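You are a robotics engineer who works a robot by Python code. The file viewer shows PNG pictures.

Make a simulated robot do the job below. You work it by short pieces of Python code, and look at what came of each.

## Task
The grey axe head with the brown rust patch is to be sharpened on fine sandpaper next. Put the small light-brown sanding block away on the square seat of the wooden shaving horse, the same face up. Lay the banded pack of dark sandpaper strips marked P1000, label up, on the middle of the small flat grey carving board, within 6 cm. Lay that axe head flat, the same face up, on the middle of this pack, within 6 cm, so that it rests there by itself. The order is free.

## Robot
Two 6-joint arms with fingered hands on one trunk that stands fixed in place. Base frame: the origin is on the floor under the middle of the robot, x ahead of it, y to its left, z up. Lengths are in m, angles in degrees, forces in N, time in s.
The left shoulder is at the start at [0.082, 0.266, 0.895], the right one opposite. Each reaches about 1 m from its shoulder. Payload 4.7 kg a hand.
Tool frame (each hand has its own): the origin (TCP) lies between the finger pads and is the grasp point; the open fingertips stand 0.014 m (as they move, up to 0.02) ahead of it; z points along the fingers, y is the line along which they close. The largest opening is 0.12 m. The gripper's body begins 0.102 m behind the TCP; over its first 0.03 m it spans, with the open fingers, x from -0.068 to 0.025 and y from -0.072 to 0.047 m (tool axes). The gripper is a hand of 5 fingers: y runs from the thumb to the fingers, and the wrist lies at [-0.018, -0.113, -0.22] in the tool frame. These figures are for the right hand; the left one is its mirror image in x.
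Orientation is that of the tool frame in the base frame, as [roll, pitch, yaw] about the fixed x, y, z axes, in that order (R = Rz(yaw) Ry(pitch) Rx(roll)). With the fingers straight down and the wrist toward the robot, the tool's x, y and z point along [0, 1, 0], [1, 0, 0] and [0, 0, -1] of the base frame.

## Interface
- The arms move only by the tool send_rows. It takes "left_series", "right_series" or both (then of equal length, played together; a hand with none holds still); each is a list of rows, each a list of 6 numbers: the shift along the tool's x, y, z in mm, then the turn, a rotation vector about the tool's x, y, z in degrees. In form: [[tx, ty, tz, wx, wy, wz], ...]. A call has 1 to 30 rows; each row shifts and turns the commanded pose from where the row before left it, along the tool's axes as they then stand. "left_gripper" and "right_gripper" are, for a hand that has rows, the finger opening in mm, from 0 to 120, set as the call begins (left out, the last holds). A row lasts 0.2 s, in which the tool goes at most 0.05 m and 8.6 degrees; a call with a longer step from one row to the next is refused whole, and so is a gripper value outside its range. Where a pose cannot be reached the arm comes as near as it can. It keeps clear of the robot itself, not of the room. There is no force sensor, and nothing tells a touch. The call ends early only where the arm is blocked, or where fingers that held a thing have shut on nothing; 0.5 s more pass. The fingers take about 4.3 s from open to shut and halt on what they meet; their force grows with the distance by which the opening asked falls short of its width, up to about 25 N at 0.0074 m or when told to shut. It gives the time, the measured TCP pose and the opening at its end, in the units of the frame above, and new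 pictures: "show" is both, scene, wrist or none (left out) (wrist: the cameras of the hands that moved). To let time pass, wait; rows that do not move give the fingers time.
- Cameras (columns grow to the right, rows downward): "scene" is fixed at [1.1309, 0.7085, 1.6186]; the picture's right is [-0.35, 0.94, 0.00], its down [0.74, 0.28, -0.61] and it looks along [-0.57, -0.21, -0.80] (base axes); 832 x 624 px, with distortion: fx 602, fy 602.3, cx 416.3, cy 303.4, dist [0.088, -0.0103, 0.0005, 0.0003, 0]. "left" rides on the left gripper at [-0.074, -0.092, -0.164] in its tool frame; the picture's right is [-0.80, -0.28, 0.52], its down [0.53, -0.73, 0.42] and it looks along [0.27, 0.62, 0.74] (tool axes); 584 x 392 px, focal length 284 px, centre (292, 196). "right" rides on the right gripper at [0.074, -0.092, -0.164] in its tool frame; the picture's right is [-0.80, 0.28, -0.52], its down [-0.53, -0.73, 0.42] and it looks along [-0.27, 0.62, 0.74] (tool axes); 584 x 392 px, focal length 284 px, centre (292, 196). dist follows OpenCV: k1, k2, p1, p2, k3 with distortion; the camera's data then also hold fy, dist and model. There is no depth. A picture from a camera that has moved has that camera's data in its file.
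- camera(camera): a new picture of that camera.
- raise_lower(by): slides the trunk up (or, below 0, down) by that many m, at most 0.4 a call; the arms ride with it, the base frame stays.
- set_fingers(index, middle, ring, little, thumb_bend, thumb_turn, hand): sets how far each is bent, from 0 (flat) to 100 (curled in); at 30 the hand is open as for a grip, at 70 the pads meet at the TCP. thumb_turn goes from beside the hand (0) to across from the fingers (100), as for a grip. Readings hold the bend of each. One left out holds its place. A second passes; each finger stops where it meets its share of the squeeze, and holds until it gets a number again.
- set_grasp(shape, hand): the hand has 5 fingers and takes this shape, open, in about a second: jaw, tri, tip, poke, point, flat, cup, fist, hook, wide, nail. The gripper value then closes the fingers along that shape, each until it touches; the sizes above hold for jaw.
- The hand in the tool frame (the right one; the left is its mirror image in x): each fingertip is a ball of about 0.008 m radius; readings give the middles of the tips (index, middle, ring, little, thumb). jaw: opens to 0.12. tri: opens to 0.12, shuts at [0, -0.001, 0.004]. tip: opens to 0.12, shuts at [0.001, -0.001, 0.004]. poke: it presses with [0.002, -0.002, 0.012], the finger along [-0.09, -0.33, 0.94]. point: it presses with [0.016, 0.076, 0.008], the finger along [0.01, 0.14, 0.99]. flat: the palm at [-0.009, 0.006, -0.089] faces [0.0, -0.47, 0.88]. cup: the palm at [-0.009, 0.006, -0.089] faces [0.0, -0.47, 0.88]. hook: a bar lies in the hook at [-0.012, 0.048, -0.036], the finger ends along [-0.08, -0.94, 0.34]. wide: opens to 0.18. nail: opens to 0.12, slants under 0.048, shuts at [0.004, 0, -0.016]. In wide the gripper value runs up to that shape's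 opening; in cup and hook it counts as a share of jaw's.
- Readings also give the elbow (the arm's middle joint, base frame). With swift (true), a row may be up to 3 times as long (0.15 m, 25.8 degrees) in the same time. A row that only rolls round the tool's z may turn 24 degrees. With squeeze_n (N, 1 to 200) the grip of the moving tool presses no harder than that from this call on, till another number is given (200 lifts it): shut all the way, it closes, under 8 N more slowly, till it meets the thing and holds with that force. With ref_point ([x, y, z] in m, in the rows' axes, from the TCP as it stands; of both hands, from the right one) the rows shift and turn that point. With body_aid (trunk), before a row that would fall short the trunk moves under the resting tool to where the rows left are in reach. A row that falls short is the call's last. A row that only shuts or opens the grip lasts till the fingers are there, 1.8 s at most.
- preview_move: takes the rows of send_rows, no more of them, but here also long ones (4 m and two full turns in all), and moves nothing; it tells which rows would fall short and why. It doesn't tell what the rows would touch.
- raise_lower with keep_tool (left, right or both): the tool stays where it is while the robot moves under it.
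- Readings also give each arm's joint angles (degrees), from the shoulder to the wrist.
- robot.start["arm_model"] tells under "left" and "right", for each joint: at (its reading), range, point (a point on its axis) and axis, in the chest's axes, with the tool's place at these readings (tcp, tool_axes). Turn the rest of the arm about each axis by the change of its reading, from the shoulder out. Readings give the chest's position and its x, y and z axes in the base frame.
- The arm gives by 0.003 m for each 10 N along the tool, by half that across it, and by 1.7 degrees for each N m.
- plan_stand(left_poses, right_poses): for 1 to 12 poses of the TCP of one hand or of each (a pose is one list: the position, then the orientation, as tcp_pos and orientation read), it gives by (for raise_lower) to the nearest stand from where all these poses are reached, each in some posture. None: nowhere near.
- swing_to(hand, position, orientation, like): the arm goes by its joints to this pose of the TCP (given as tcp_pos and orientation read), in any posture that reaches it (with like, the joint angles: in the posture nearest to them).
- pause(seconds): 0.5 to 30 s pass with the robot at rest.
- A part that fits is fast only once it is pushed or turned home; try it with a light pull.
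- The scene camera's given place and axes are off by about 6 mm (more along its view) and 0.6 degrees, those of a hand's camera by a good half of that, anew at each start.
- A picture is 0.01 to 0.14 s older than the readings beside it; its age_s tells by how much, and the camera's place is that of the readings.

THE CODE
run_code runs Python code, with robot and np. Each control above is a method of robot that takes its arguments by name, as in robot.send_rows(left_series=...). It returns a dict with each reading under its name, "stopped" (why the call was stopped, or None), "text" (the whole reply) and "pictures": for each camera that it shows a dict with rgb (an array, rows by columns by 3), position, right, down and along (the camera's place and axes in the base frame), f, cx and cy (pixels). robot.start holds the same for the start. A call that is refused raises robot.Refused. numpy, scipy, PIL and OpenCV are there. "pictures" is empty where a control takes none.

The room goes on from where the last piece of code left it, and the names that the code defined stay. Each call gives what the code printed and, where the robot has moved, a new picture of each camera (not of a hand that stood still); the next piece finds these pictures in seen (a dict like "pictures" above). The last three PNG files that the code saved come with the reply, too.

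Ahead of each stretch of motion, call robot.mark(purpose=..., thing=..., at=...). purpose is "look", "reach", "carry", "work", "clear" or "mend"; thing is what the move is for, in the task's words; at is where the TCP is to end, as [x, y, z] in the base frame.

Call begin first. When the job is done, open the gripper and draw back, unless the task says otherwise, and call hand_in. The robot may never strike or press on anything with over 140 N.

Request:
begin()

```text
The code runs in /workdir/runs/start0.
time: 0.0
left_tcp_pos: [0.4223, 0.4767, 1.0575]
left_orientation: [-180.0, -0.1, 90.0]
left_width: 0.1197
left_shape: jaw
left_bend: [30.0, 30.0, 30.0, 30.0, 30.0, 97.0]
left_fingertips: [[-0.0072, 0.0676, 0.004], [0.0128, 0.0677, 0.0044], [0.0329, 0.0694, 0.0008], [0.0512, 0.067, -0.0225], [0.0, -0.0696, 0.0028]]
left_joint angles: [33.5, 128.5, 0.0, 108.6, 122.1, -74.9, 25.1]
left_elbow: [0.0247, 0.6036, 1.1553]
right_tcp_pos: [0.7002, 0.1205, 1.0925]
right_orientation: [-179.9, 0.0, 90.0]
right_width: 0.1198
right_shape: jaw
right_bend: [30.0, 30.0, 30.0, 30.0, 30.0, 97.0]
right_fingertips: [[0.0066, 0.0682, 0.0033], [-0.0127, 0.0683, 0.0044], [-0.0327, 0.0689, -0.0004], [-0.0511, 0.0669, -0.022], [0.0003, -0.0682, 0.003]]
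right_joint angles: [114.4, -1.9, 0.0, 43.8, 9.4, -115.9, 33.5]
right_elbow: [0.4437, -0.0679, 1.0678]
trunk travel left (down, up): [-0.369, 0.571]
chest position: [0.0019, 0.0025, 0.8922]
chest axes: [[1.0, 0.0, -0.0034], [0.0, 1.0, -0.0027], [0.0034, 0.0027, 1.0]]
at 0 s; pictures: scene, right, left
```

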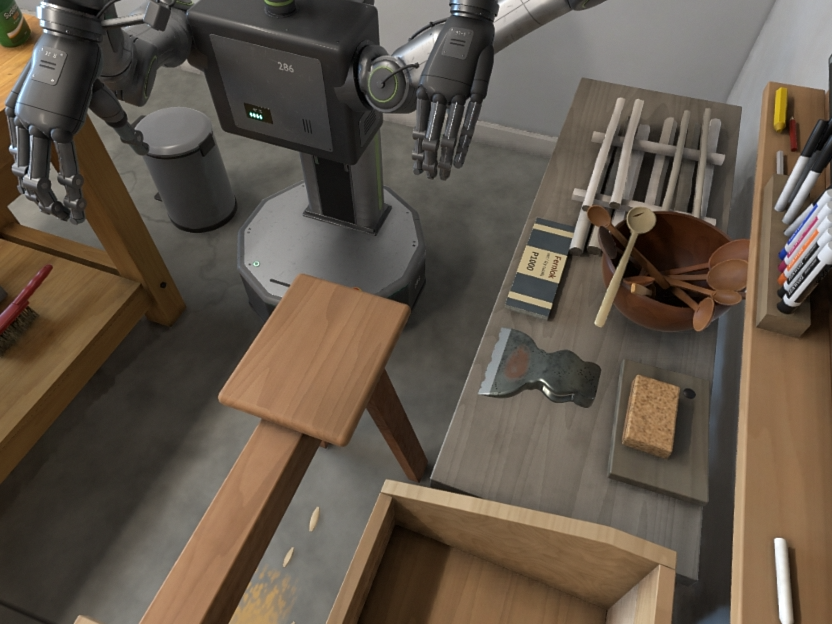

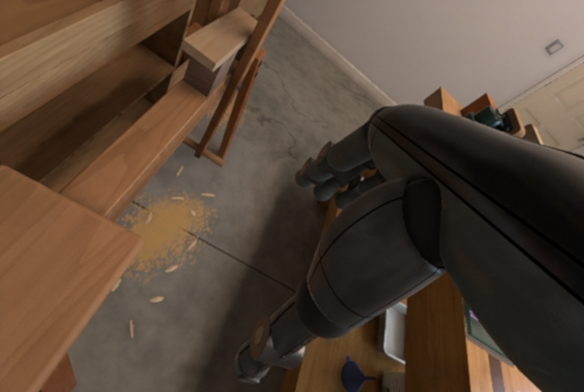

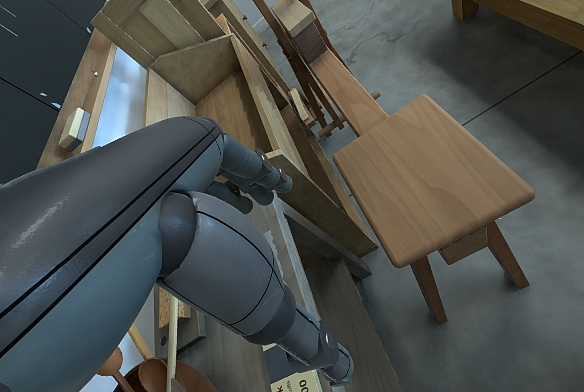

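```python
import cv2, json
from PIL import Image
S=robot.start
print(S.keys())
for k,v in S['pictures'].items():
    print(k,{a:(b if a!='rgb' else b.shape) for a,b in v.items()})
print(json.dumps(S['arm_model'],default=str))
P0=S['pictures']
im=P0['scene']['rgb']
def crop(im,x0,y0,x1,y1,s,name):
    c=cv2.resize(im[y0:y1,x0:x1],None,fx=s,fy=s,interpolation=cv2.INTER_CUBIC)
    Image.fromarray(c).save(name)
crop(im,460,200,760,520,3.5,'a.png')
crop(P0['left']['rgb'],0,0,584,392,2.2,'b.png')
crop(im,0,0,832,624,1.8,'c.png')
```

```text
dict_keys(['stopped', 'text', 'time', 'left_tcp_pos', 'left_orientation', 'left_width', 'left_shape', 'left_bend', 'left_fingertips', 'left_joint angles', 'left_elbow', 'right_tcp_pos', 'right_orientation', 'right_width', 'right_shape', 'right_bend', 'right_fingertips', 'right_joint angles', 'right_elbow', 'trunk travel left (down, up)', 'chest position', 'chest axes', 'pictures', 'arm_model'])
scene {'position': array([1.1309, 0.7085, 1.6186]), 'right': array([-0.354 ,  0.9353,  0.    ]), 'down': array([ 0.7438,  0.2815, -0.6063]), 'along': array([-0.567 , -0.2146, -0.7953]), 'f': 602.0, 'cx': 416.3, 'cy': 303.4, 'fy': 602.3, 'dist': array([ 0.088 , -0.0103,  0.0005,  0.0003,  0.    ]), 'model': 'radial', 'age_s': 0.12, 'rgb': (624, 832, 3)}
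right {'position': array([0.6108, 0.1932, 1.2565]), 'right': array([ 0.2819, -0.802 ,  0.5264]), 'down': array([-0.7331, -0.5341, -0.4212]), 'along': array([ 0.619 , -0.2673, -0.7385]), 'f': 284.0, 'cx': 292.0, 'cy': 196.0, 'age_s': 0.109, 'rgb': (392, 584, 3)}
left {'position': array([0.3315, 0.4055, 1.2231]), 'right': array([-0.2795, -0.8041, -0.5246]), 'down': array([-0.7329,  0.5317, -0.4245]), 'along': array([ 0.6204,  0.2658, -0.7379]), 'f': 284.0, 'cx': 292.0, 'cy': 196.0, 'age_s': 0.1, 'rgb': (392, 584, 3)}
{"left": {"at": [33.52, 128.46, 0.0, 108.61, 122.11, -74.93, 25.09], "range": [[-66.0, 170.0], [-23.0, 147.0], [0.0, 0.0], [2.0, 144.0], [-164.0, 164.0], [-115.0, 115.0], [-172.0, 172.0]], "point": [[0.067, 0.1888, 0.0011], [0.0793, 0.2633, 0.0049], [0.0534, 0.3657, 0.0773], [0.0199, 0.5992, 0.2636], [0.1113, 0.5792, 0.32], [0.3004, 0.488, 0.3913], [0.3338, 0.4882, 0.3476]], "axis": [[0.001, -0.9545, -0.2981], [0.8319, -0.1647, 0.5299], [0.0, 0.0, 0.0], [0.5168, 0.5779, -0.6317], [-0.8529, 0.4111, -0.3217], [-0.3372, -0.9043, -0.2617], [-0.6066, -0.0038, 0.795]], "slides": [false, false, false, false, false, false, false], "tcp": [0.4151, 0.4712, 0.1716], "tool_axes": [[0.0001, 1.0, 0.0049], [1.0, -0.0002, 0.006], [0.006, 0.0049, -1.0]]}, "right": {"at": [114.41, -1.89, 0.0, 43.75, 9.42, -115.85, 33.45], "range": [[-66.0, 170.0], [-23.0, 147.0], [0.0, 0.0], [2.0, 144.0], [-164.0, 164.0], [-115.0, 115.0], [-172.0, 172.0]], "point": [[0.067, -0.1937, 0.0], [0.0872, -0.26, 0.0301], [0.1974, -0.2054, 0.066], [0.4408, -0.0691, 0.178], [0.5046, -0.0144, 0.2478], [0.5785, 0.0949, 0.426], [0.6118, 0.095, 0.3823]], "axis": [[-0.001, -0.9561, 0.2929], [0.4161, -0.2667, -0.8693], [0.0, 0.0, 0.0], [0.2963, -0.8641, 0.4069], [0.3332, 0.4928, 0.8038], [0.4388, -0.8357, 0.3304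], [0.6057, 0.0034, -0.7957]], "slides": [false, false, false, false, false, false, false], "tcp": [0.6929, 0.1136, 0.2063], "tool_axes": [[-0.0002, 1.0, 0.0042], [1.0, 0.0002, 0.0049], [0.0049, 0.0042, -1.0]]}}
at 0 s; pictures: a.png, b.png, c.png
```

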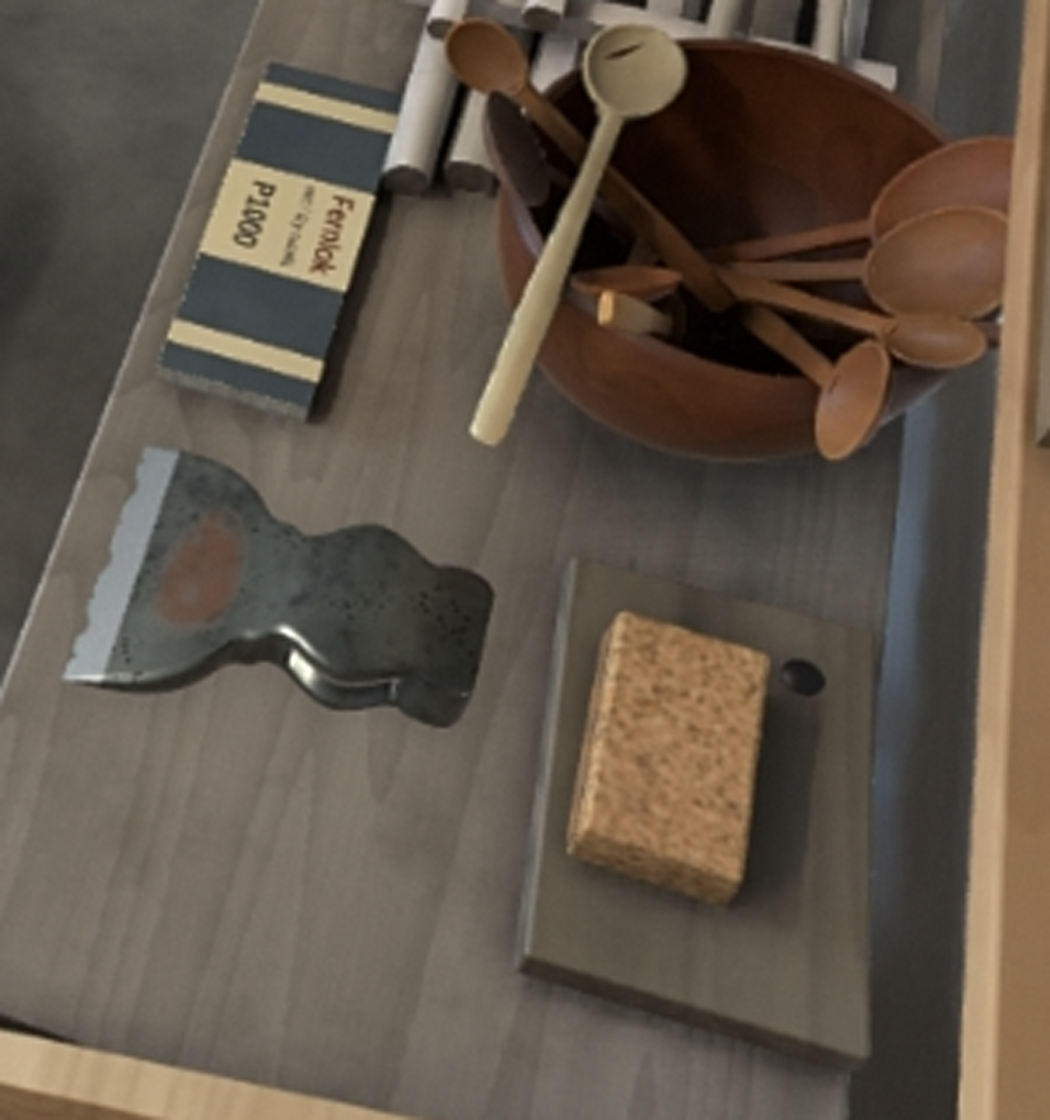

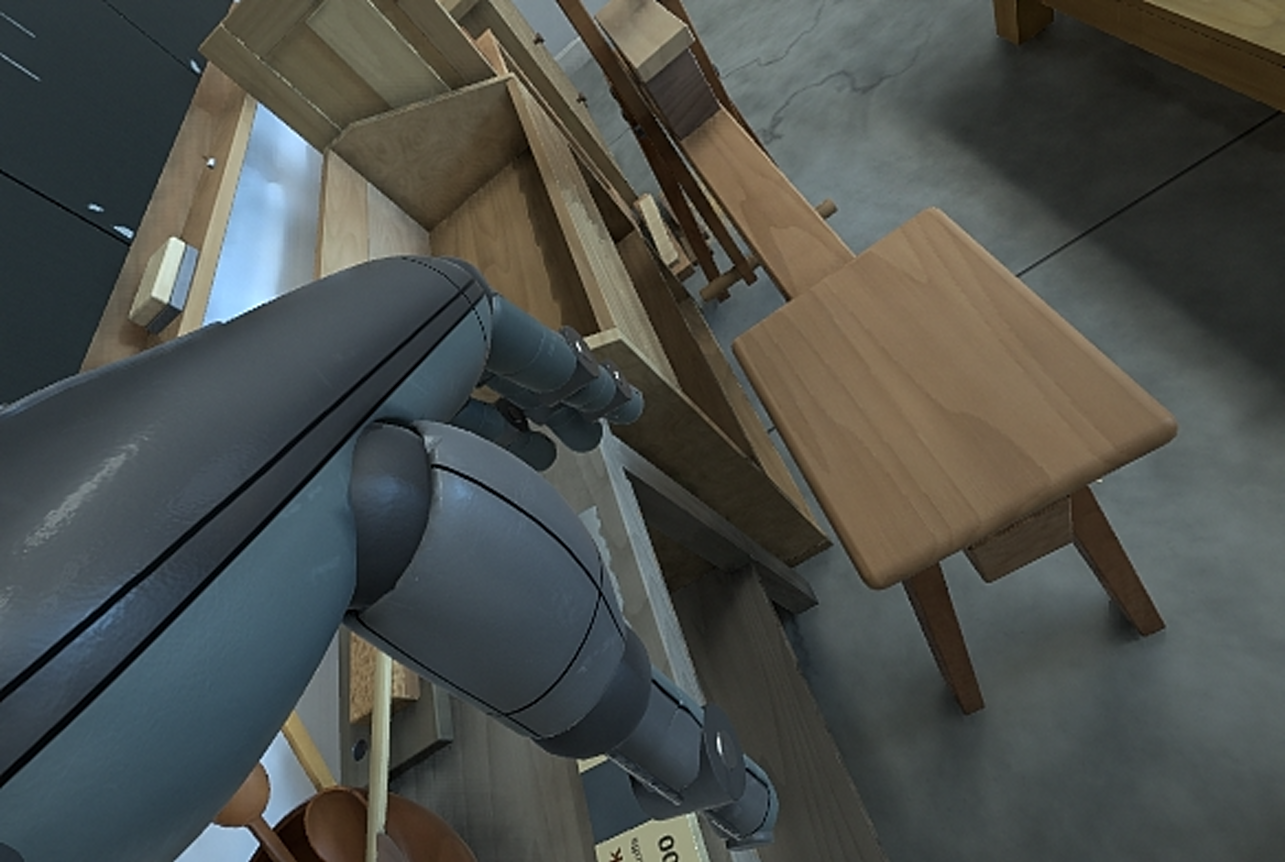

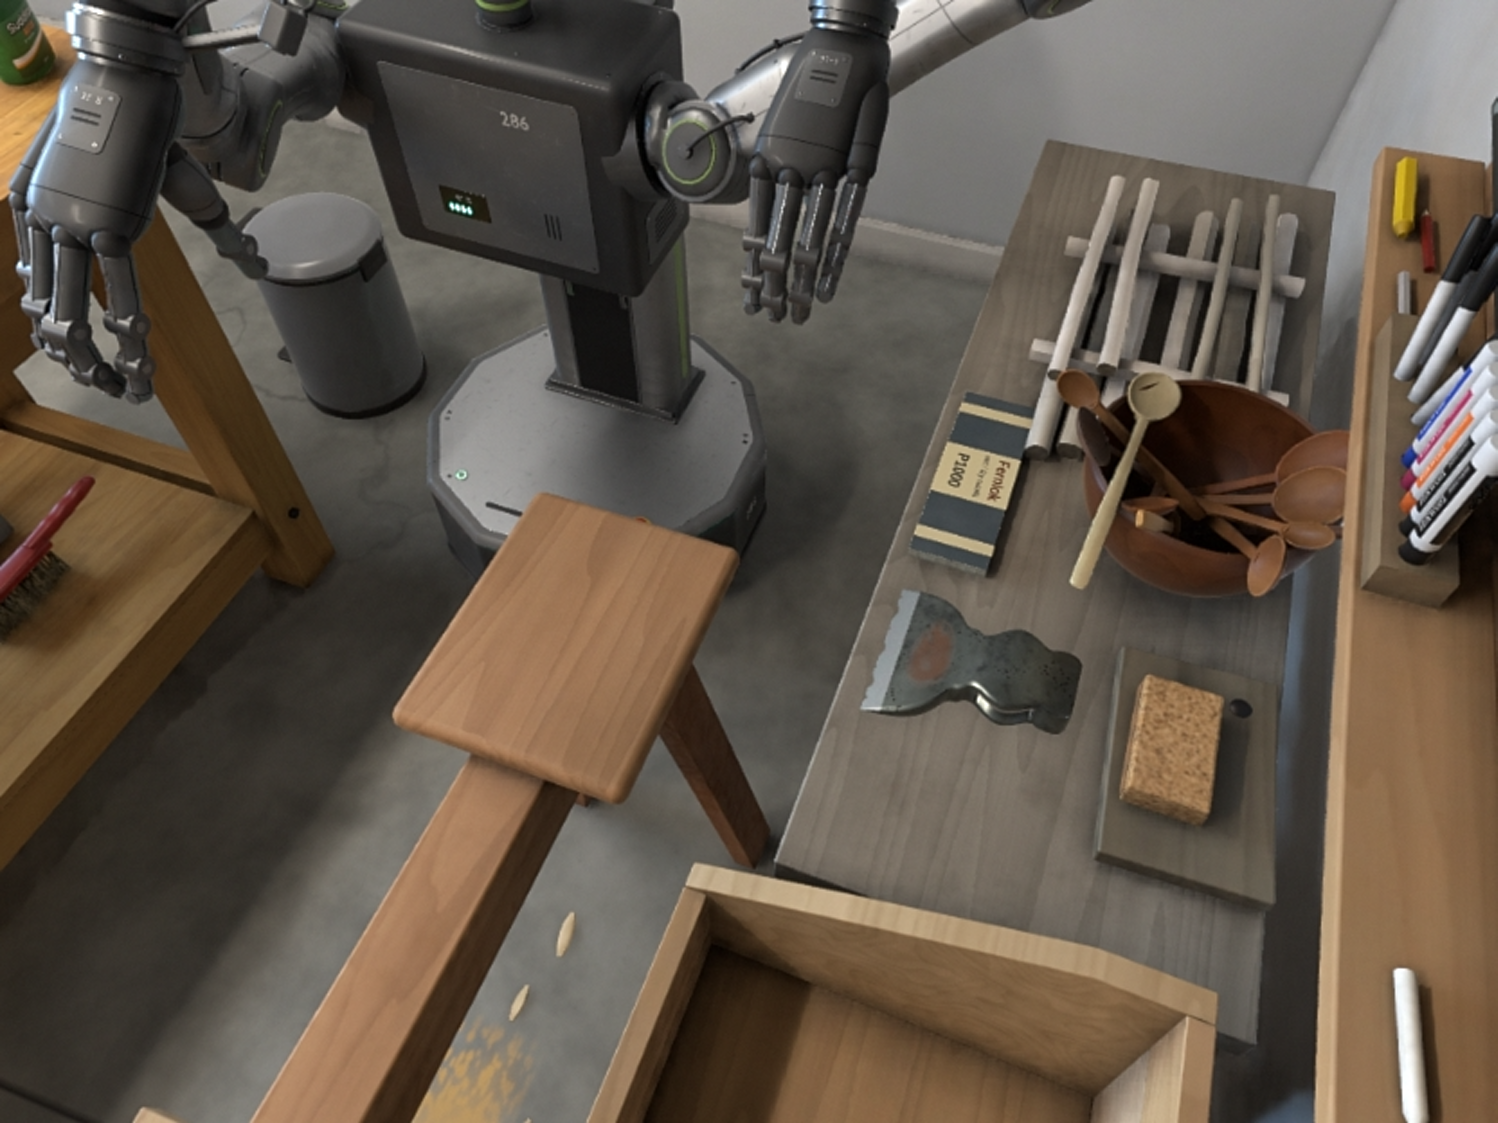

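```python
from scipy.spatial.transform import Rotation as Rot
def ray(c,u,v):
    if 'dist' in c:
        K=np.array([[c['f'],0,c['cx']],[0,c['fy'],c['cy']],[0,0,1]])
        x,y=cv2.undistortPoints(np.array([[[u,v]]],float),K,np.array(c['dist']))[0,0]
    else:
        x,y=(u-c['cx'])/c['f'],(v-c['cy'])/c['f']
    d=np.array(c['along'])+x*np.array(c['right'])+y*np.array(c['down'])
    return np.array(c['position']),d/np.linalg.norm(d)
def proj(c,p):
    q=np.array(p,float)-c['position']
    z=q@c['along'];x=q@c['right']/z;y=q@c['down']/z
    if 'dist' in c:
        k1,k2,p1,p2,k3=c['dist'];r2=x*x+y*y;s=1+k1*r2+k2*r2*r2
        x,y=x*s+2*p1*x*y+p2*(r2+2*x*x),y*s+p1*(r2+2*y*y)+2*p2*x*y
        return np.array([c['cx']+c['f']*x,c['cy']+c['fy']*y]).T
    return np.array([c['cx']+c['f']*x,c['cy']+c['f']*y]).T
def onz(c,u,v,z):
    o,d=ray(c,u,v);return o+d*(z-o[2])/d[2]
def tri(*obs):
    A=np.zeros((3,3));b=np.zeros(3);rs=[]
    for c,u,v in obs:
        o,d=ray(c,u,v);M=np.eye(3)-np.outer(d,d);A+=M;b+=M@o;rs.append((o,M))
    p=np.linalg.solve(A,b)
    return p.round(4),[round(float(np.linalg.norm(M@(p-o))),4) for o,M in rs]
np.set_printoptions(precision=4,suppress=True)
sc,L0,R0=P0['scene'],P0['left'],P0['right']
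def gcrop(im,x0,y0,x1,y1,s,name,step=10,pts=None,gamma=1.0):
    c=cv2.resize(im[y0:y1,x0:x1],None,fx=s,fy=s,interpolation=cv2.INTER_CUBIC)
    if gamma!=1: c=(255*(c/255.)**gamma).astype(np.uint8)
    c=np.ascontiguousarray(c)
    for x in range((x0//step+1)*step,x1,step):
        X=int((x-x0+.5)*s);cv2.line(c,(X,0),(X,8),(255,255,0),1);cv2.putText(c,str(x),(X-12,20),0,0.38,(255,255,0),1)
        for y in range((y0//step+1)*step,y1,step):
            cv2.circle(c,(X,int((y-y0+.5)*s)),1,(0,255,255),-1)
    for y in range((y0//step+1)*step,y1,step):
        Y=int((y-y0+.5)*s);cv2.line(c,(0,Y),(8,Y),(255,255,0),1);cv2.putText(c,str(y),(10,Y+4),0,0.38,(255,255,0),1)
    if pts is not None:
        for u,v in pts: cv2.circle(c,(int((u-x0+.5)*s),int((v-y0+.5)*s)),3,(255,0,0),-1)
    Image.fromarray(c).save(name)
print('seat',tri((sc,301,274),(L0,535,192)),tri((sc,410,307),(L0,397,266)),tri((sc,343,442),(L0,333,156)),tri((sc,219,397),(L0,424,94)))
print('table corner',tri((sc,431,479),(L0,273,192)))
print('box corner',tri((sc,386,480),(L0,280,150)))
gcrop(L0['rgb'],90,270,250,392,7,'a.png',gamma=.7)
gcrop(L0['rgb'],230,130,400,392,4.5,'b.png',gamma=.7)
gcrop(sc['rgb'],590,345,730,515,7,'c.png',gamma=.8)
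```

```text
seat (array([0.4988, 0.2246, 0.7155]), [0.0036, 0.0036]) (array([0.4971, 0.4552, 0.7122]), [0.0007, 0.0007]) (array([0.7894, 0.4551, 0.7181]), [0.0006, 0.0006]) (array([0.7886, 0.2259, 0.7191]), [0.0019, 0.0019])
table corner (array([0.7961, 0.6169, 0.7287]), [0.0107, 0.0107])
box corner (array([0.8442, 0.5526, 0.7809]), [0.0012, 0.0012])
at 0 s; pictures: a.png, b.png, c.png
```

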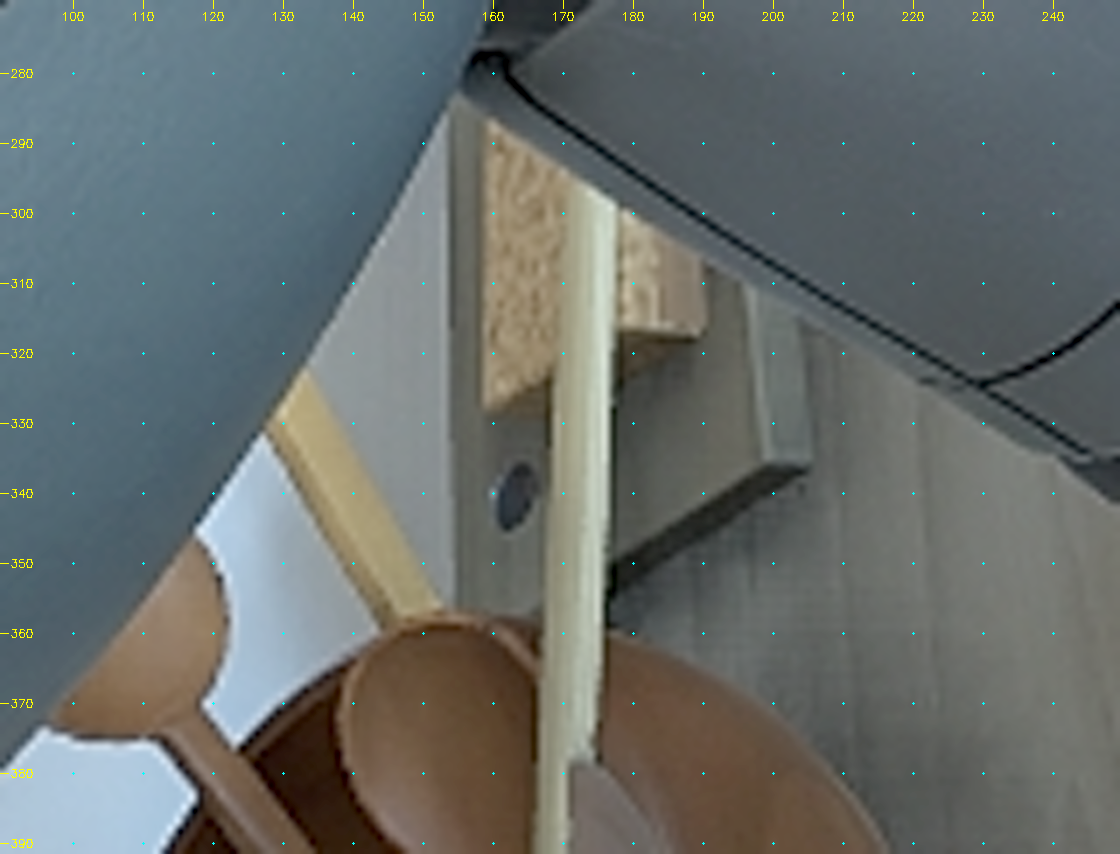

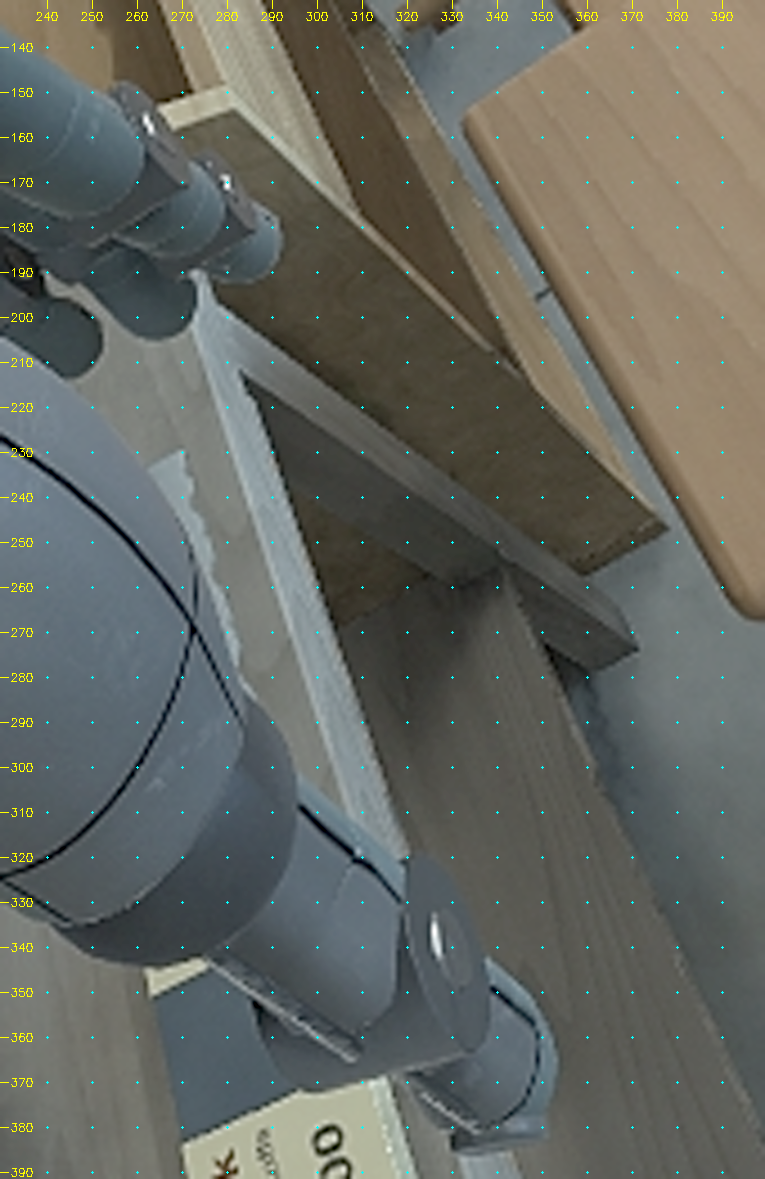

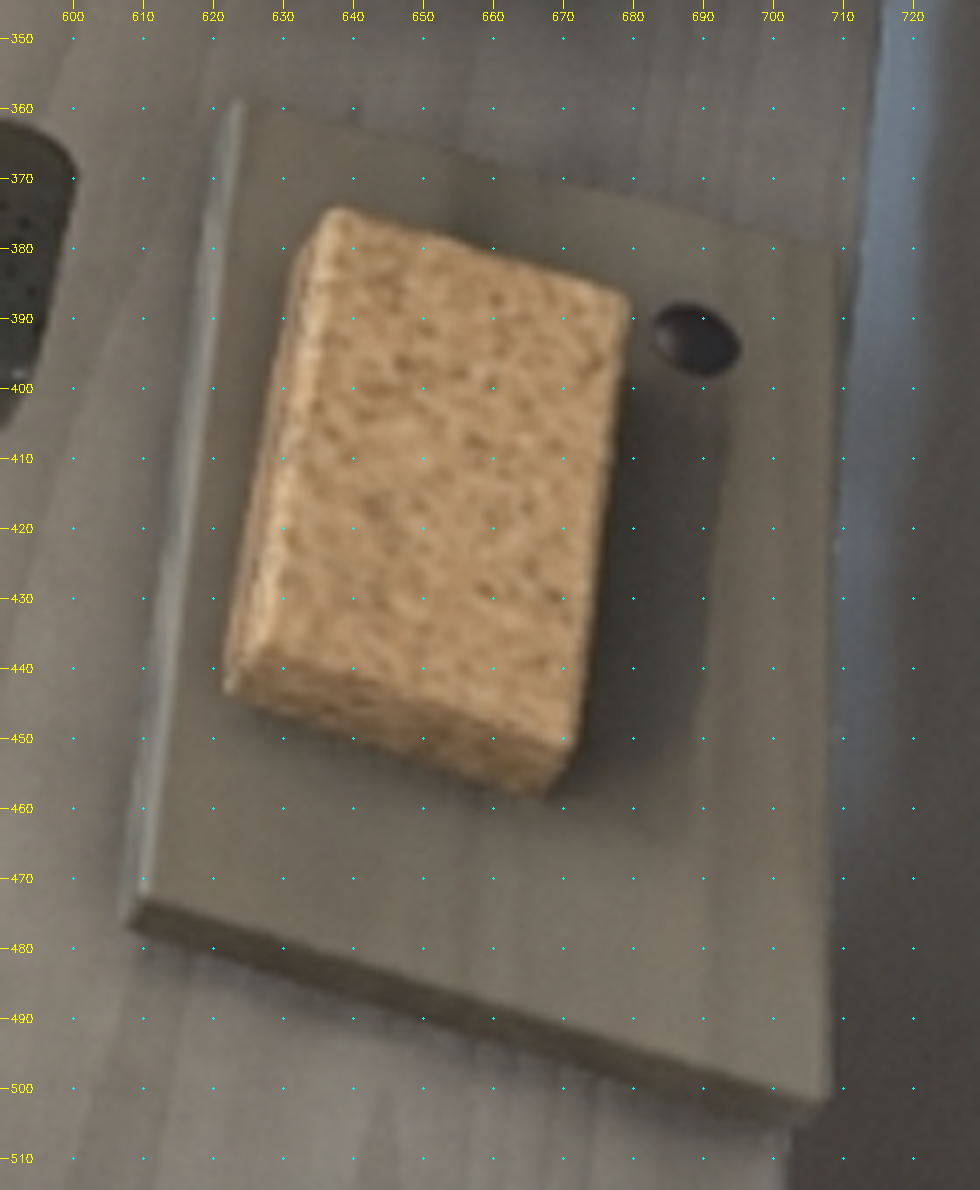

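```python
print('hole',tri((sc,689,393),(L0,163,340.5)))
print('board corner',tri((sc,624.3,359),(L0,198.5,335.3)))
print('block corner far',tri((sc,679.5,387),(L0,158.8,328.5)))
print('block corner near',tri((sc,636.5,373.5),(L0,183,316)))
print('axe corner',tri((sc,478,394),(L0,270,229.5)))
print('label corner',tri((sc,559,283),(L0,270,383.5)),tri((sc,516.5,272),(L0,312,368)))
gcrop(sc['rgb'],470,205,620,420,5.5,'a.png',gamma=.8)
gcrop(sc['rgb'],560,180,832,360,4.5,'b.png',gamma=.8)
gcrop(L0['rgb'],0,0,200,200,5,'c.png',gamma=.7)
```

```text
hole (array([0.5552, 0.9366, 0.7975]), [0.0039, 0.0039])
board corner (array([0.5277, 0.8379, 0.7958]), [0.0039, 0.0039])
block corner far (array([0.5689, 0.9153, 0.8245]), [0.0037, 0.0037])
block corner near (array([0.5671, 0.8532, 0.8202]), [0.0015, 0.0015])
axe corner (array([0.6634, 0.637 , 0.7774]), [0.0016, 0.0016])
label corner (array([0.4032, 0.7065, 0.7863]), [0.0024, 0.0024]) (array([0.4   , 0.6298, 0.7813]), [0.0032, 0.0032])
at 0 s; pictures: a.png, b.png, c.png
```

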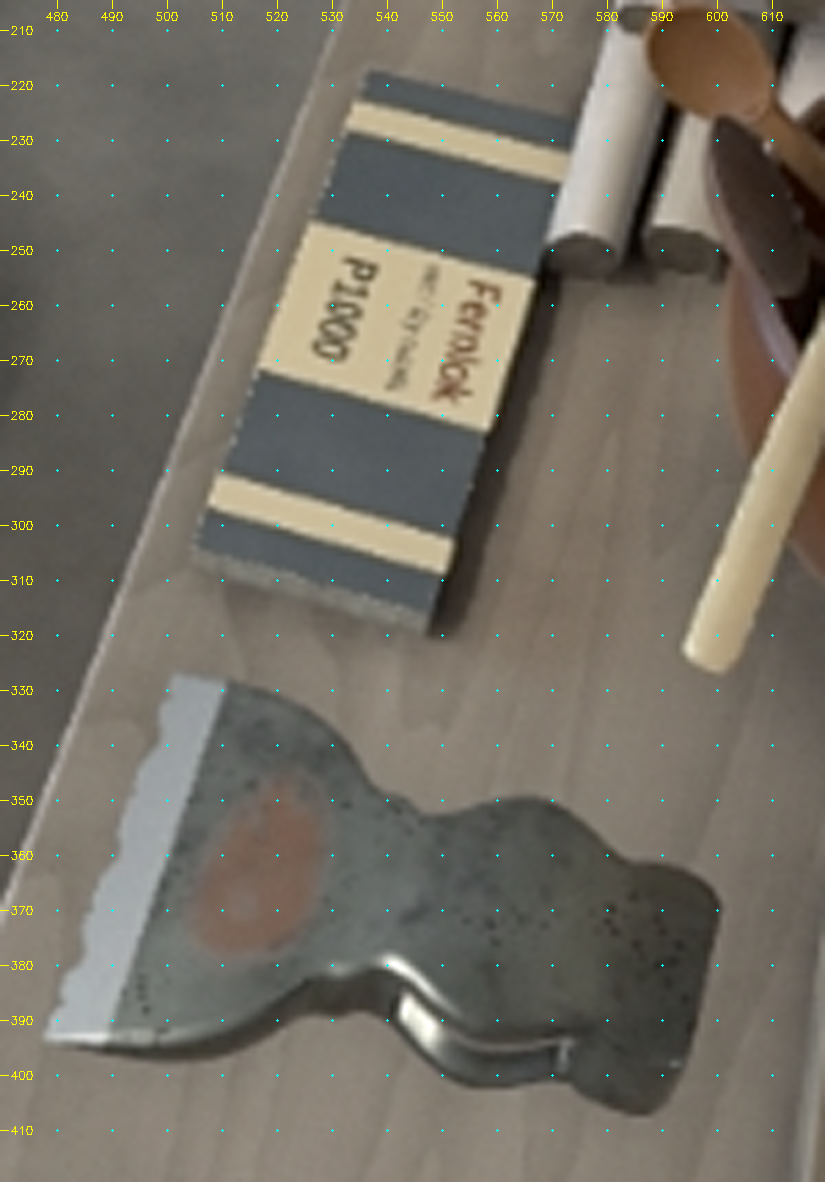

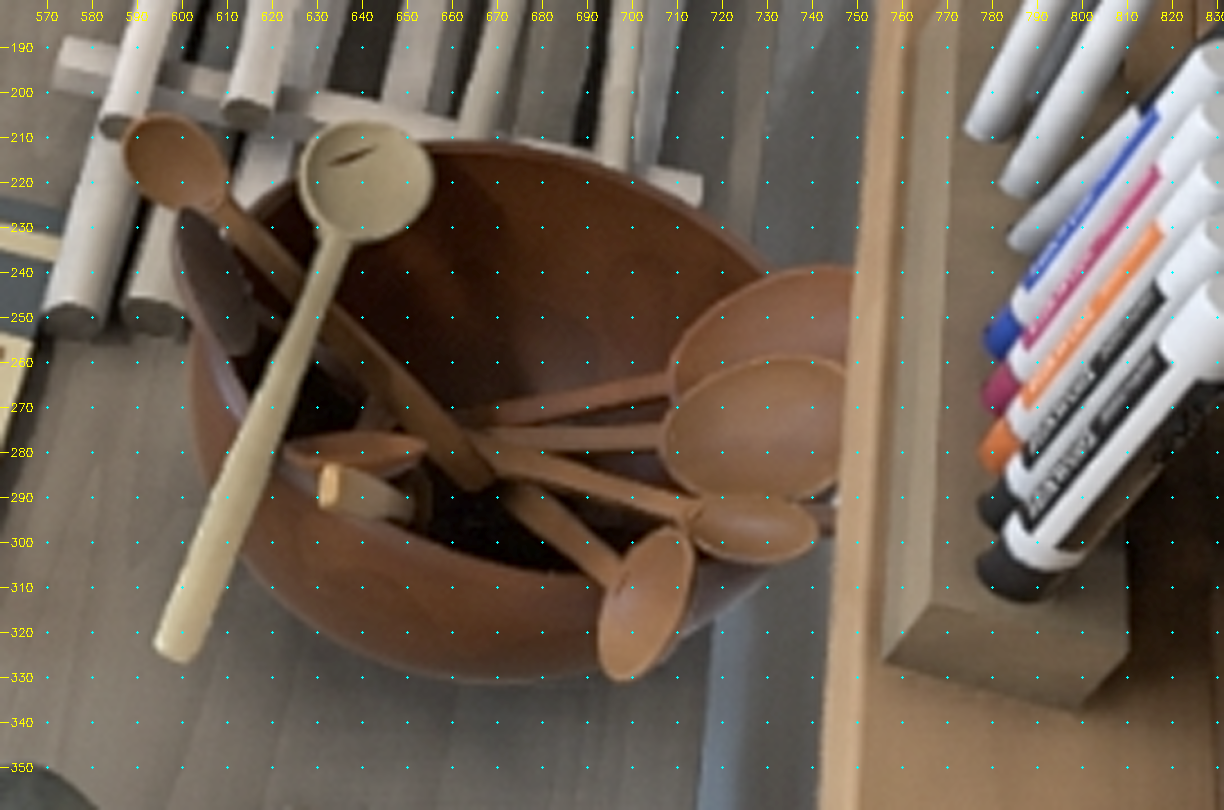

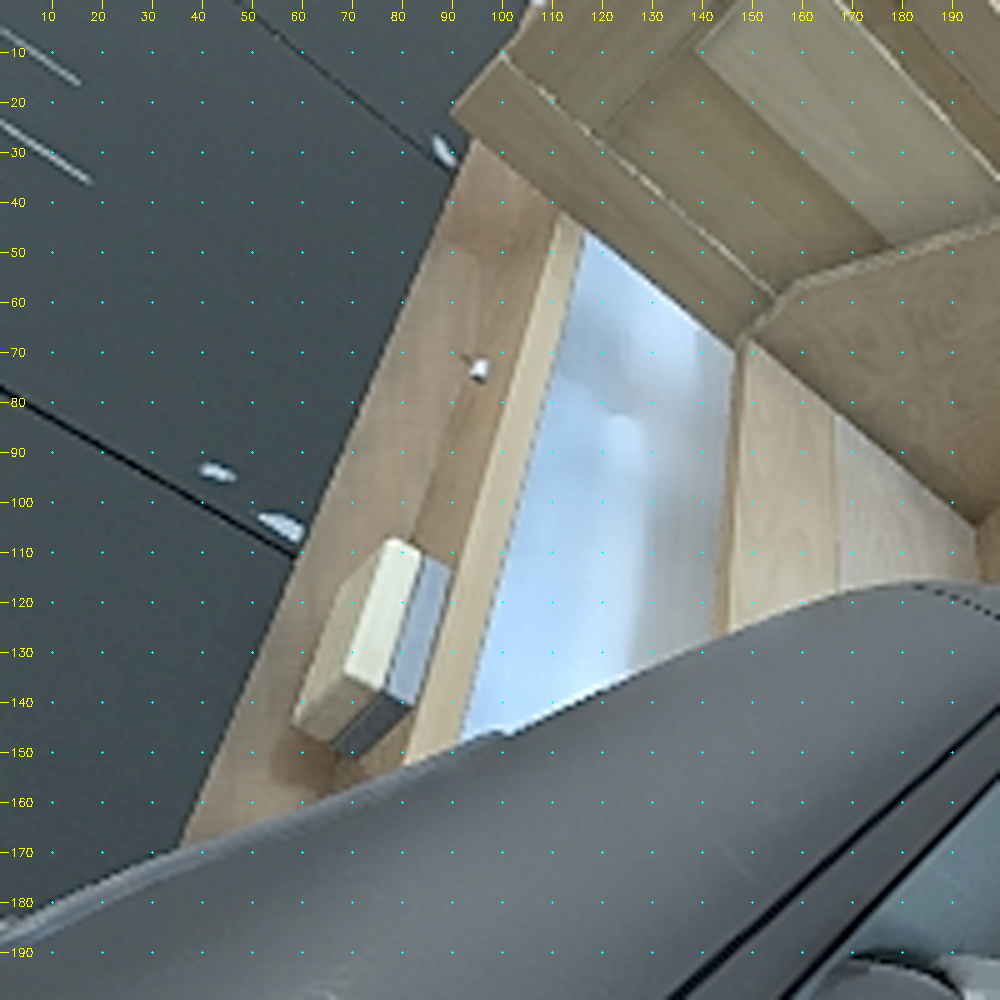

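```python
def plane(c,a,b):
    o,d1=ray(c,*a);o,d2=ray(c,*b);n=np.cross(d1,d2);return o,n/np.linalg.norm(n)
def onplane(c,u,v,pl):
    o,d=ray(c,u,v);return o+d*((pl[0]-o)@pl[1])/(d@pl[1])
pl=plane(L0,(116,46),(92,147))
for uv in [(763,90),(754,185),(742,350),(732,620)]: print('tray bottom edge',onplane(sc,*uv,pl))
pl=plane(L0,(111,43),(81,151))
for uv in [(769,82),(761,185),(749,350),(742,620)]: print('tray top edge',onplane(sc,*uv,pl))
pl=plane(L0,(174,297),(169,390))
for uv in [(598,324),(635,233),(641,219)]: print('spoon',onplane(sc,*uv,pl))
print('board',[onz(sc,*uv,0.795) for uv in [(624.3,359),(709,380.5),(708.3,501.5),(610,472)]])
print('block',[onz(sc,*uv,0.824) for uv in [(636.5,373.5),(679.8,386.5),(671.8,451),(626.5,436.5)]])
print('pack',[onz(sc,*uv,0.786) for uv in [(536.5,217),(577,227),(548,316),(505,303.5)]])
print('axe',[onz(sc,*uv,0.785) for uv in [(501,327),(478,393),(547,353),(538,379),(567,350),(560,394),(585,361),(574,395),(600,368),(592,398)]])
print('table',[onz(sc,*uv,0.772) for uv in [(582,78),(742,106),(697,580),(431,479)]])
print('spoon bowl 1',tri((sc,703,314),(L0,106,357)))
print('spoon bowl 2',tri((sc,639,280),(L0,154,376)))
print('dowel ends',onz(sc,576,251,0.785),onz(sc,594,250,0.785))
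```

```text
tray bottom edge [0.0748 0.9253 1.0091]
tray bottom edge [0.3241 0.9246 1.0112]
tray bottom edge [0.6287 0.9247 1.0134]
tray bottom edge [0.9278 0.9265 1.0148]
tray top edge [0.0895 0.9245 1.0323]
tray top edge [0.35   0.9255 1.0331]
tray top edge [0.6437 0.9241 1.0348]
tray top edge [0.9315 0.9268 1.035 ]
spoon [0.5673 0.7737 0.9088]
spoon [0.3679 0.795  0.9091]
spoon [0.3326 0.7992 0.9089]
board [array([0.5305, 0.835 , 0.795 ]), array([0.5236, 0.9599, 0.795 ]), array([0.7178, 0.9721, 0.795 ]), array([0.7251, 0.8448, 0.795 ])]
block [array([0.571 , 0.8514, 0.824 ]), array([0.5708, 0.9129, 0.824 ]), array([0.6785, 0.9129, 0.824 ]), array([0.6794, 0.8529, 0.824 ])]
pack [array([0.2575, 0.6274, 0.786 ]), array([0.2572, 0.7059, 0.786 ]), array([0.4831, 0.7033, 0.786 ]), array([0.483 , 0.6279, 0.786 ])]
axe [array([0.5328, 0.6349, 0.785 ]), array([0.6668, 0.6357, 0.785 ]), array([0.5562, 0.7189, 0.785 ]), array([0.609 , 0.7168, 0.785 ]), array([0.5389, 0.7478, 0.785 ]), array([0.6229, 0.7547, 0.785 ]), array([0.5494, 0.779 , 0.785 ]), array([0.6169, 0.7751, 0.785 ]), array([0.554 , 0.8036, 0.785 ]), array([0.6121, 0.8017, 0.785 ])]
table [array([-0.2542,  0.612 ,  0.772 ]), array([-0.2587,  0.9703,  0.772 ]), array([0.8156, 0.9725, 0.772 ]), array([0.8166, 0.6121, 0.772 ])]
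spoon bowl 1 (array([0.5114, 0.9055, 0.9294]), [0.0035, 0.0035])
spoon bowl 2 (array([0.4561, 0.8192, 0.9053]), [0.0044, 0.0044])
dowel ends [0.3178 0.7169 0.785 ] [0.3039 0.7472 0.785 ]
at 0 s; pictures: none, as the robot has not moved
```

```python
from scipy.optimize import least_squares
AM=S['arm_model']['left']
q0=np.array(AM['at']);PT=np.array(AM['point']);AX=np.array(AM['axis']);RG=np.array(AM['range'])
TA=np.array(AM['tool_axes']).T
CH=np.array(S['chest position']);CA=np.array(S['chest axes']).T
def fk(q,dz=0):
    R=np.eye(3);t=np.zeros(3);pts=[]
    for i in range(7):
        pts.append(R@PT[i]+t)
        if i==2: continue
        Ri=Rot.from_rotvec(AX[i]/np.linalg.norm(AX[i])*np.radians(q[i]-q0[i])).as_matrix()
        t=R@(PT[i]-Ri@PT[i])+t;R=R@Ri
    c=CH+[0,0,dz]
    return CA@(R@np.array(AM['tcp'])+t)+c,CA@R@TA,np.array(pts)@CA.T+c
print(fk(q0))
idx=[0,1,3,4,5,6]
def ik(p,R,q=q0,dz=0):
    def f(x):
        qq=np.zeros(7);qq[idx]=x;a,b,_=fk(qq,dz)
        return np.r_[(a-p)*10,Rot.from_matrix(b@R.T).as_rotvec()]
    x0=np.clip(np.array(q)[idx],RG[idx,0]+.01,RG[idx,1]-.01)
    r=least_squares(f,x0,bounds=(RG[idx,0],RG[idx,1]),x_scale=50)
    qq=np.zeros(7);qq[idx]=r.x
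    return qq,np.linalg.norm(r.fun)
RD=np.array([[0,1,0],[1,0,0],[0,0,-1.]]).T
def ori(yaw=0,lean=0,pitch=0):
    # yaw: heading of tool y; lean about tool y (+ : fingers toward tool +x); pitch about tool x
    return Rot.from_euler('z',yaw,degrees=True).as_matrix()@RD@Rot.from_euler('y',lean,degrees=True).as_matrix()@Rot.from_euler('x',pitch,degrees=True).as_matrix()
def rpy(R): return Rot.from_matrix(R).as_euler('xyz',degrees=True)
cands={'block':([.63,.883,.81],ori(90)),'blockup':([.67,.82,.86],ori(90)),'corr':([.68,.7,.88],ori(90)),'seat':([.643,.34,.735],ori(90)),'seat45':([.643,.34,.735],ori(45)),'seat0':([.643,.34,.735],ori(0)),
'pack':([.382,.666,.785],ori(90)),'packput':([.64,.90,.81],ori(92)),'packover':([.68,.86,.84],ori(90)),'axe':([.58,.725,.787],ori(0,25)),'axe15':([.58,.725,.787],ori(0,15)),'axeput45':([.63,.90,.825],ori(45,25)),'axeput60':([.63,.90,.825],ori(60,20)),'axeput90':([.63,.90,.825],ori(90,20)),'axeput0':([.63,.90,.825],ori(0,25))}
for dz in (0,0.1,0.2,0.3):
    print('dz',dz)
    for k,(p,R) in cands.items():
        q,e=ik(np.array(p),R,dz=dz);_,_,pts=fk(q,dz)
        print(' ',k,q.round(0),round(e,4),'elbow',pts[3].round(3),'wrist',pts[5].round(3))
for k,(p,R) in cands.items():
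    print(k,robot.plan_stand(left_poses=[list(map(float,list(p)+list(rpy(R))))])['text'])
```

```text
(array([0.4176, 0.4742, 1.0611]), array([[ 0.0001,  1.    ,  0.0026],
       [ 1.    , -0.0002,  0.0022],
       [ 0.0022,  0.0026, -1.    ]]), array([[0.0689, 0.1913, 0.8926],
       [0.0812, 0.2658, 0.8961],
       [0.0556, 0.3684, 0.9683],
       [0.0227, 0.6024, 1.1541],
       [0.1143, 0.5826, 1.2103],
       [0.3036, 0.4916, 1.2812],
       [0.3369, 0.4916, 1.2373]]))
dz 0
  block [ 65.  64.   0.  35.   3. -94.  49.] 0.0 elbow [0.368 0.588 0.909] wrist [0.612 0.77  1.03 ]
  blockup [  73.   59.    0.   36.   -4. -100.   49.] 0.0 elbow [0.403 0.554 0.933] wrist [0.652 0.707 1.08 ]
  corr [  78.   51.    0.   39.  -11. -115.   49.] 0.2031 elbow [0.444 0.502 0.941] wrist [0.703 0.611 1.109]
  seat [  37.   44.    0.  120.   45. -115.  109.] 0.8391 elbow [0.337 0.534 0.682] wrist [0.502 0.393 0.927]
  seat45 [  39.   38.    0.  123.   30. -115.   62.] 0.4243 elbow [0.357 0.496 0.663] wrist [0.495 0.358 0.926]
  seat0 [  43.   38.    0.  117.   40. -115.   29.] 0.031 elbow [0.38  0.492 0.688] wrist [0.526 0.364 0.953]
  pack [   1.  110.    0.  120.   76. -107.  118.] 0.145 elbow [0.101 0.668 1.04 ] wrist [0.4   0.538 0.998]
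  packput [ 80.  62.   0.  10.  -8. -79.  49.] 0.0123 elbow [0.393 0.557 0.978] wrist [0.624 0.784 1.029]
  packover [ 84.  59.   0.  10. -11. -81.  49.] 0.0319 elbow [0.411 0.533 0.995] wrist [0.656 0.742 1.057]
  axe [ 20.  86.   0.  97.  61. -76.   3.] 0.0 elbow [0.16  0.686 0.886] wrist [0.467 0.648 0.994]
  axe15 [ 21.  88.   0.  90.  72. -74.   1.] 0.0 elbow [0.158 0.687 0.895] wrist [0.467 0.685 1.004]
  axeput45 [ 62.  65.   0.  40.   8. -85.  -0.] 0.0 elbow [0.358 0.596 0.898] wrist [0.604 0.765 1.032]
  axeput60 [ 72.  63.   0.  24.  -3. -83.  12.] 0.0 elbow [0.385 0.571 0.94 ] wrist [0.624 0.773 1.038]
  axeput90 [ 81.  59.   0.  10. -20. -81.  40.] 0.1875 elbow [0.408 0.541 0.978] wrist [0.651 0.755 1.028]
  axeput0 [ 50.  75.   0.  47.  53. -75. -40.] 0.0 elbow [0.278 0.647 0.893] wrist [0.517 0.823 1.032]
dz 0.1
  block [ 53.  62.   0.  41.   9. -90.  55.] 0.0 elbow [0.347 0.599 0.941] wrist [0.612 0.77  1.03 ]
  blockup [ 59.  58.   0.  45.   4. -99.  56.] 0.0 elbow [0.381 0.572 0.954] wrist [0.652 0.707 1.08 ]
  corr [  54.   54.    0.   70.    6. -115.   63.] 0.1094 elbow [0.381 0.561 0.909] wrist [0.647 0.592 1.097]
  seat [  36.   -2.    0.  108.  -62. -115.   55.] 0.3803 elbow [0.347 0.224 0.663] wrist [0.568 0.173 0.9  ]
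  seat45 [  33.   11.    0.  120.  -24. -115.   33.] 0.2038 elbow [0.338 0.321 0.658] wrist [0.517 0.254 0.925]
  seat0 [  33.   31.    0.  116.   29. -108.   22.] 0.0 elbow [0.335 0.463 0.713] wrist [0.53  0.358 0.955]
  pack [-16. 110.   0. 124.  68. -90. 128.] 0.0469 elbow [0.1   0.67  1.131] wrist [0.375 0.547 1.002]
  packput [ 62.  61.   0.  24.   2. -82.  54.] 0.0 elbow [0.378 0.578 0.98 ] wrist [0.626 0.786 1.03 ]
  packover [ 68.  57.   0.  22.  -2. -83.  53.] 0.0 elbow [0.405 0.553 1.002] wrist [0.662 0.747 1.06 ]
  axe [ 12.  79.   0.  98.  52. -70.   5.] 0.0 elbow [0.148 0.683 0.925] wrist [0.467 0.648 0.994]
  axe15 [ 12.  81.   0.  92.  65. -66.   3.] 0.0 elbow [0.145 0.685 0.94 ] wrist [0.467 0.685 1.004]
  axeput45 [ 50.  63.   0.  45.  13. -81.   6.] 0.0 elbow [0.336 0.606 0.933] wrist [0.604 0.765 1.032]
  axeput60 [ 58.  61.   0.  34.   5. -81.  18.] 0.0 elbow [0.366 0.587 0.96 ] wrist [0.624 0.773 1.038]
  axeput90 [ 72.  57.   0.  10. -15. -78.  45.] 0.1528 elbow [0.411 0.545 1.022] wrist [0.656 0.762 1.032]
  axeput0 [ 37.  73.   0.  52.  57. -66. -36.] 0.0 elbow [0.252 0.654 0.938] wrist [0.517 0.823 1.032]
dz 0.2
  block [ 46.  58.   0.  38.  10. -82.  60.] 0.0 elbow [0.34  0.592 0.992] wrist [0.612 0.77  1.03 ]
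  blockup [ 50.  55.   0.  46.   6. -93.  62.] 0.0 elbow [0.365 0.572 0.997] wrist [0.652 0.707 1.08 ]
  corr [  47.   50.    0.   69.    4. -112.   68.] 0.0 elbow [0.371 0.549 0.955] wrist [0.662 0.587 1.1  ]
  seat [  31.    1.    0.  101.  -49. -115.   67.] 0.2286 elbow [0.32  0.248 0.741] wrist [0.585 0.199 0.927]
  seat45 [  28.   11.    0.  110.  -17. -112.   40.] 0.0 elbow [0.31 0.33 0.74] wrist [0.55  0.272 0.955]
  seat0 [ 24.  25.   0. 112.  22. -97.  15.] 0.0 elbow [0.281 0.433 0.756] wrist [0.53  0.358 0.955]
  pack [  -9.   82.    0.  124.   46. -105.  117.] 0.0 elbow [0.068 0.69  1.029] wrist [0.364 0.553 1.005]
  packput [ 57.  57.   0.  19.   3. -72.  58.] 0.0 elbow [0.38  0.57  1.038] wrist [0.626 0.786 1.03 ]
  packover [ 60.  55.   0.  23.   1. -77.  58.] 0.0 elbow [0.398 0.553 1.044] wrist [0.662 0.747 1.06 ]
  axe [  8.  69.   0.  96.  43. -66.   3.] 0.0 elbow [0.143 0.664 0.948] wrist [0.467 0.648 0.994]
  axe15 [  9.  72.   0.  90.  57. -62.   1.] 0.0 elbow [0.141 0.67  0.967] wrist [0.467 0.685 1.004]
  axeput45 [ 43.  59.   0.  43.  12. -73.  11.] 0.0 elbow [0.326 0.599 0.984] wrist [0.604 0.765 1.032]
  axeput60 [ 51.  58.   0.  32.   6. -74.  23.] 0.0 elbow [0.359 0.582 1.01 ] wrist [0.624 0.773 1.038]
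  axeput90 [ 64.  54.   0.  10. -12. -72.  50.] 0.1658 elbow [0.408 0.545 1.065] wrist [0.652 0.762 1.033]
  axeput0 [ 30.  68.   0.  50.  56. -57. -36.] 0.0 elbow [0.244 0.647 0.988] wrist [0.517 0.823 1.032]
dz 0.3
  block [ 46.  53.   0.  25.   7. -68.  62.] 0.0 elbow [0.356 0.569 1.066] wrist [0.612 0.77  1.03 ]
  blockup [ 46.  51.   0.  41.   5. -84.  66.] 0.0 elbow [0.361 0.559 1.055] wrist [0.652 0.707 1.08 ]
  corr [  41.   45.    0.   66.    2. -104.   73.] 0.0 elbow [0.353 0.536 1.004] wrist [0.662 0.587 1.1  ]
  seat [  30.    4.    0.   87.  -36. -115.   80.] 0.0208 elbow [0.318 0.272 0.839] wrist [0.621 0.225 0.953]
  seat45 [ 21.   8.   0. 102. -19. -97.  43.] 0.0 elbow [0.259 0.311 0.809] wrist [0.55  0.272 0.955]
  seat0 [ 17.  20.   0. 104.  16. -83.  10.] 0.0 elbow [0.235 0.402 0.82 ] wrist [0.53  0.358 0.955]
  pack [  -9.   63.    0.  118.   26. -106.  105.] 0.0 elbow [0.05  0.647 0.996] wrist [0.364 0.553 1.005]
  packput [ 54.  53.   0.  10.   2. -57.  63.] 0.061 elbow [0.386 0.555 1.103] wrist [0.613 0.777 1.026]
  packover [ 59.  51.   0.  10.  -1. -62.  63.] 0.0335 elbow [0.409 0.535 1.122] wrist [0.655 0.742 1.058]
  axe [  7.  59.   0.  90.  34. -59.  -1.] 0.0 elbow [0.14  0.63  0.976] wrist [0.467 0.648 0.994]
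  axe15 [  7.  62.   0.  84.  49. -56.  -5.] 0.0 elbow [0.142 0.641 0.996] wrist [0.467 0.685 1.004]
  axeput45 [ 42.  54.   0.  33.   9. -61.  14.] 0.0 elbow [0.336 0.578 1.05 ] wrist [0.604 0.765 1.032]
  axeput60 [ 55.  53.   0.  10.   0. -55.  26.] 0.0064 elbow [0.391 0.551 1.11 ] wrist [0.623 0.772 1.038]
  axeput90 [ 56.  51.   0.  10.  -9. -63.  56.] 0.2317 elbow [0.399 0.542 1.107] wrist [0.636 0.755 1.033]
  axeput0 [ 29.  62.   0.  42.  56. -48. -42.] 0.0 elbow [0.255 0.626 1.044] wrist [0.517 0.823 1.032]
block by: None
blockup by: None
corr by: 0.2
seat by: 0.4
seat45 by: 0.2
seat0 by: 0.1
pack by: 0.2
packput by: None
packover by: None
axe by: 0.0
axe15 by: 0.0
axeput45 by: None
axeput60 by: None
axeput90 by: None
axeput0 by: 0.1
at 0 s; pictures: scene
```

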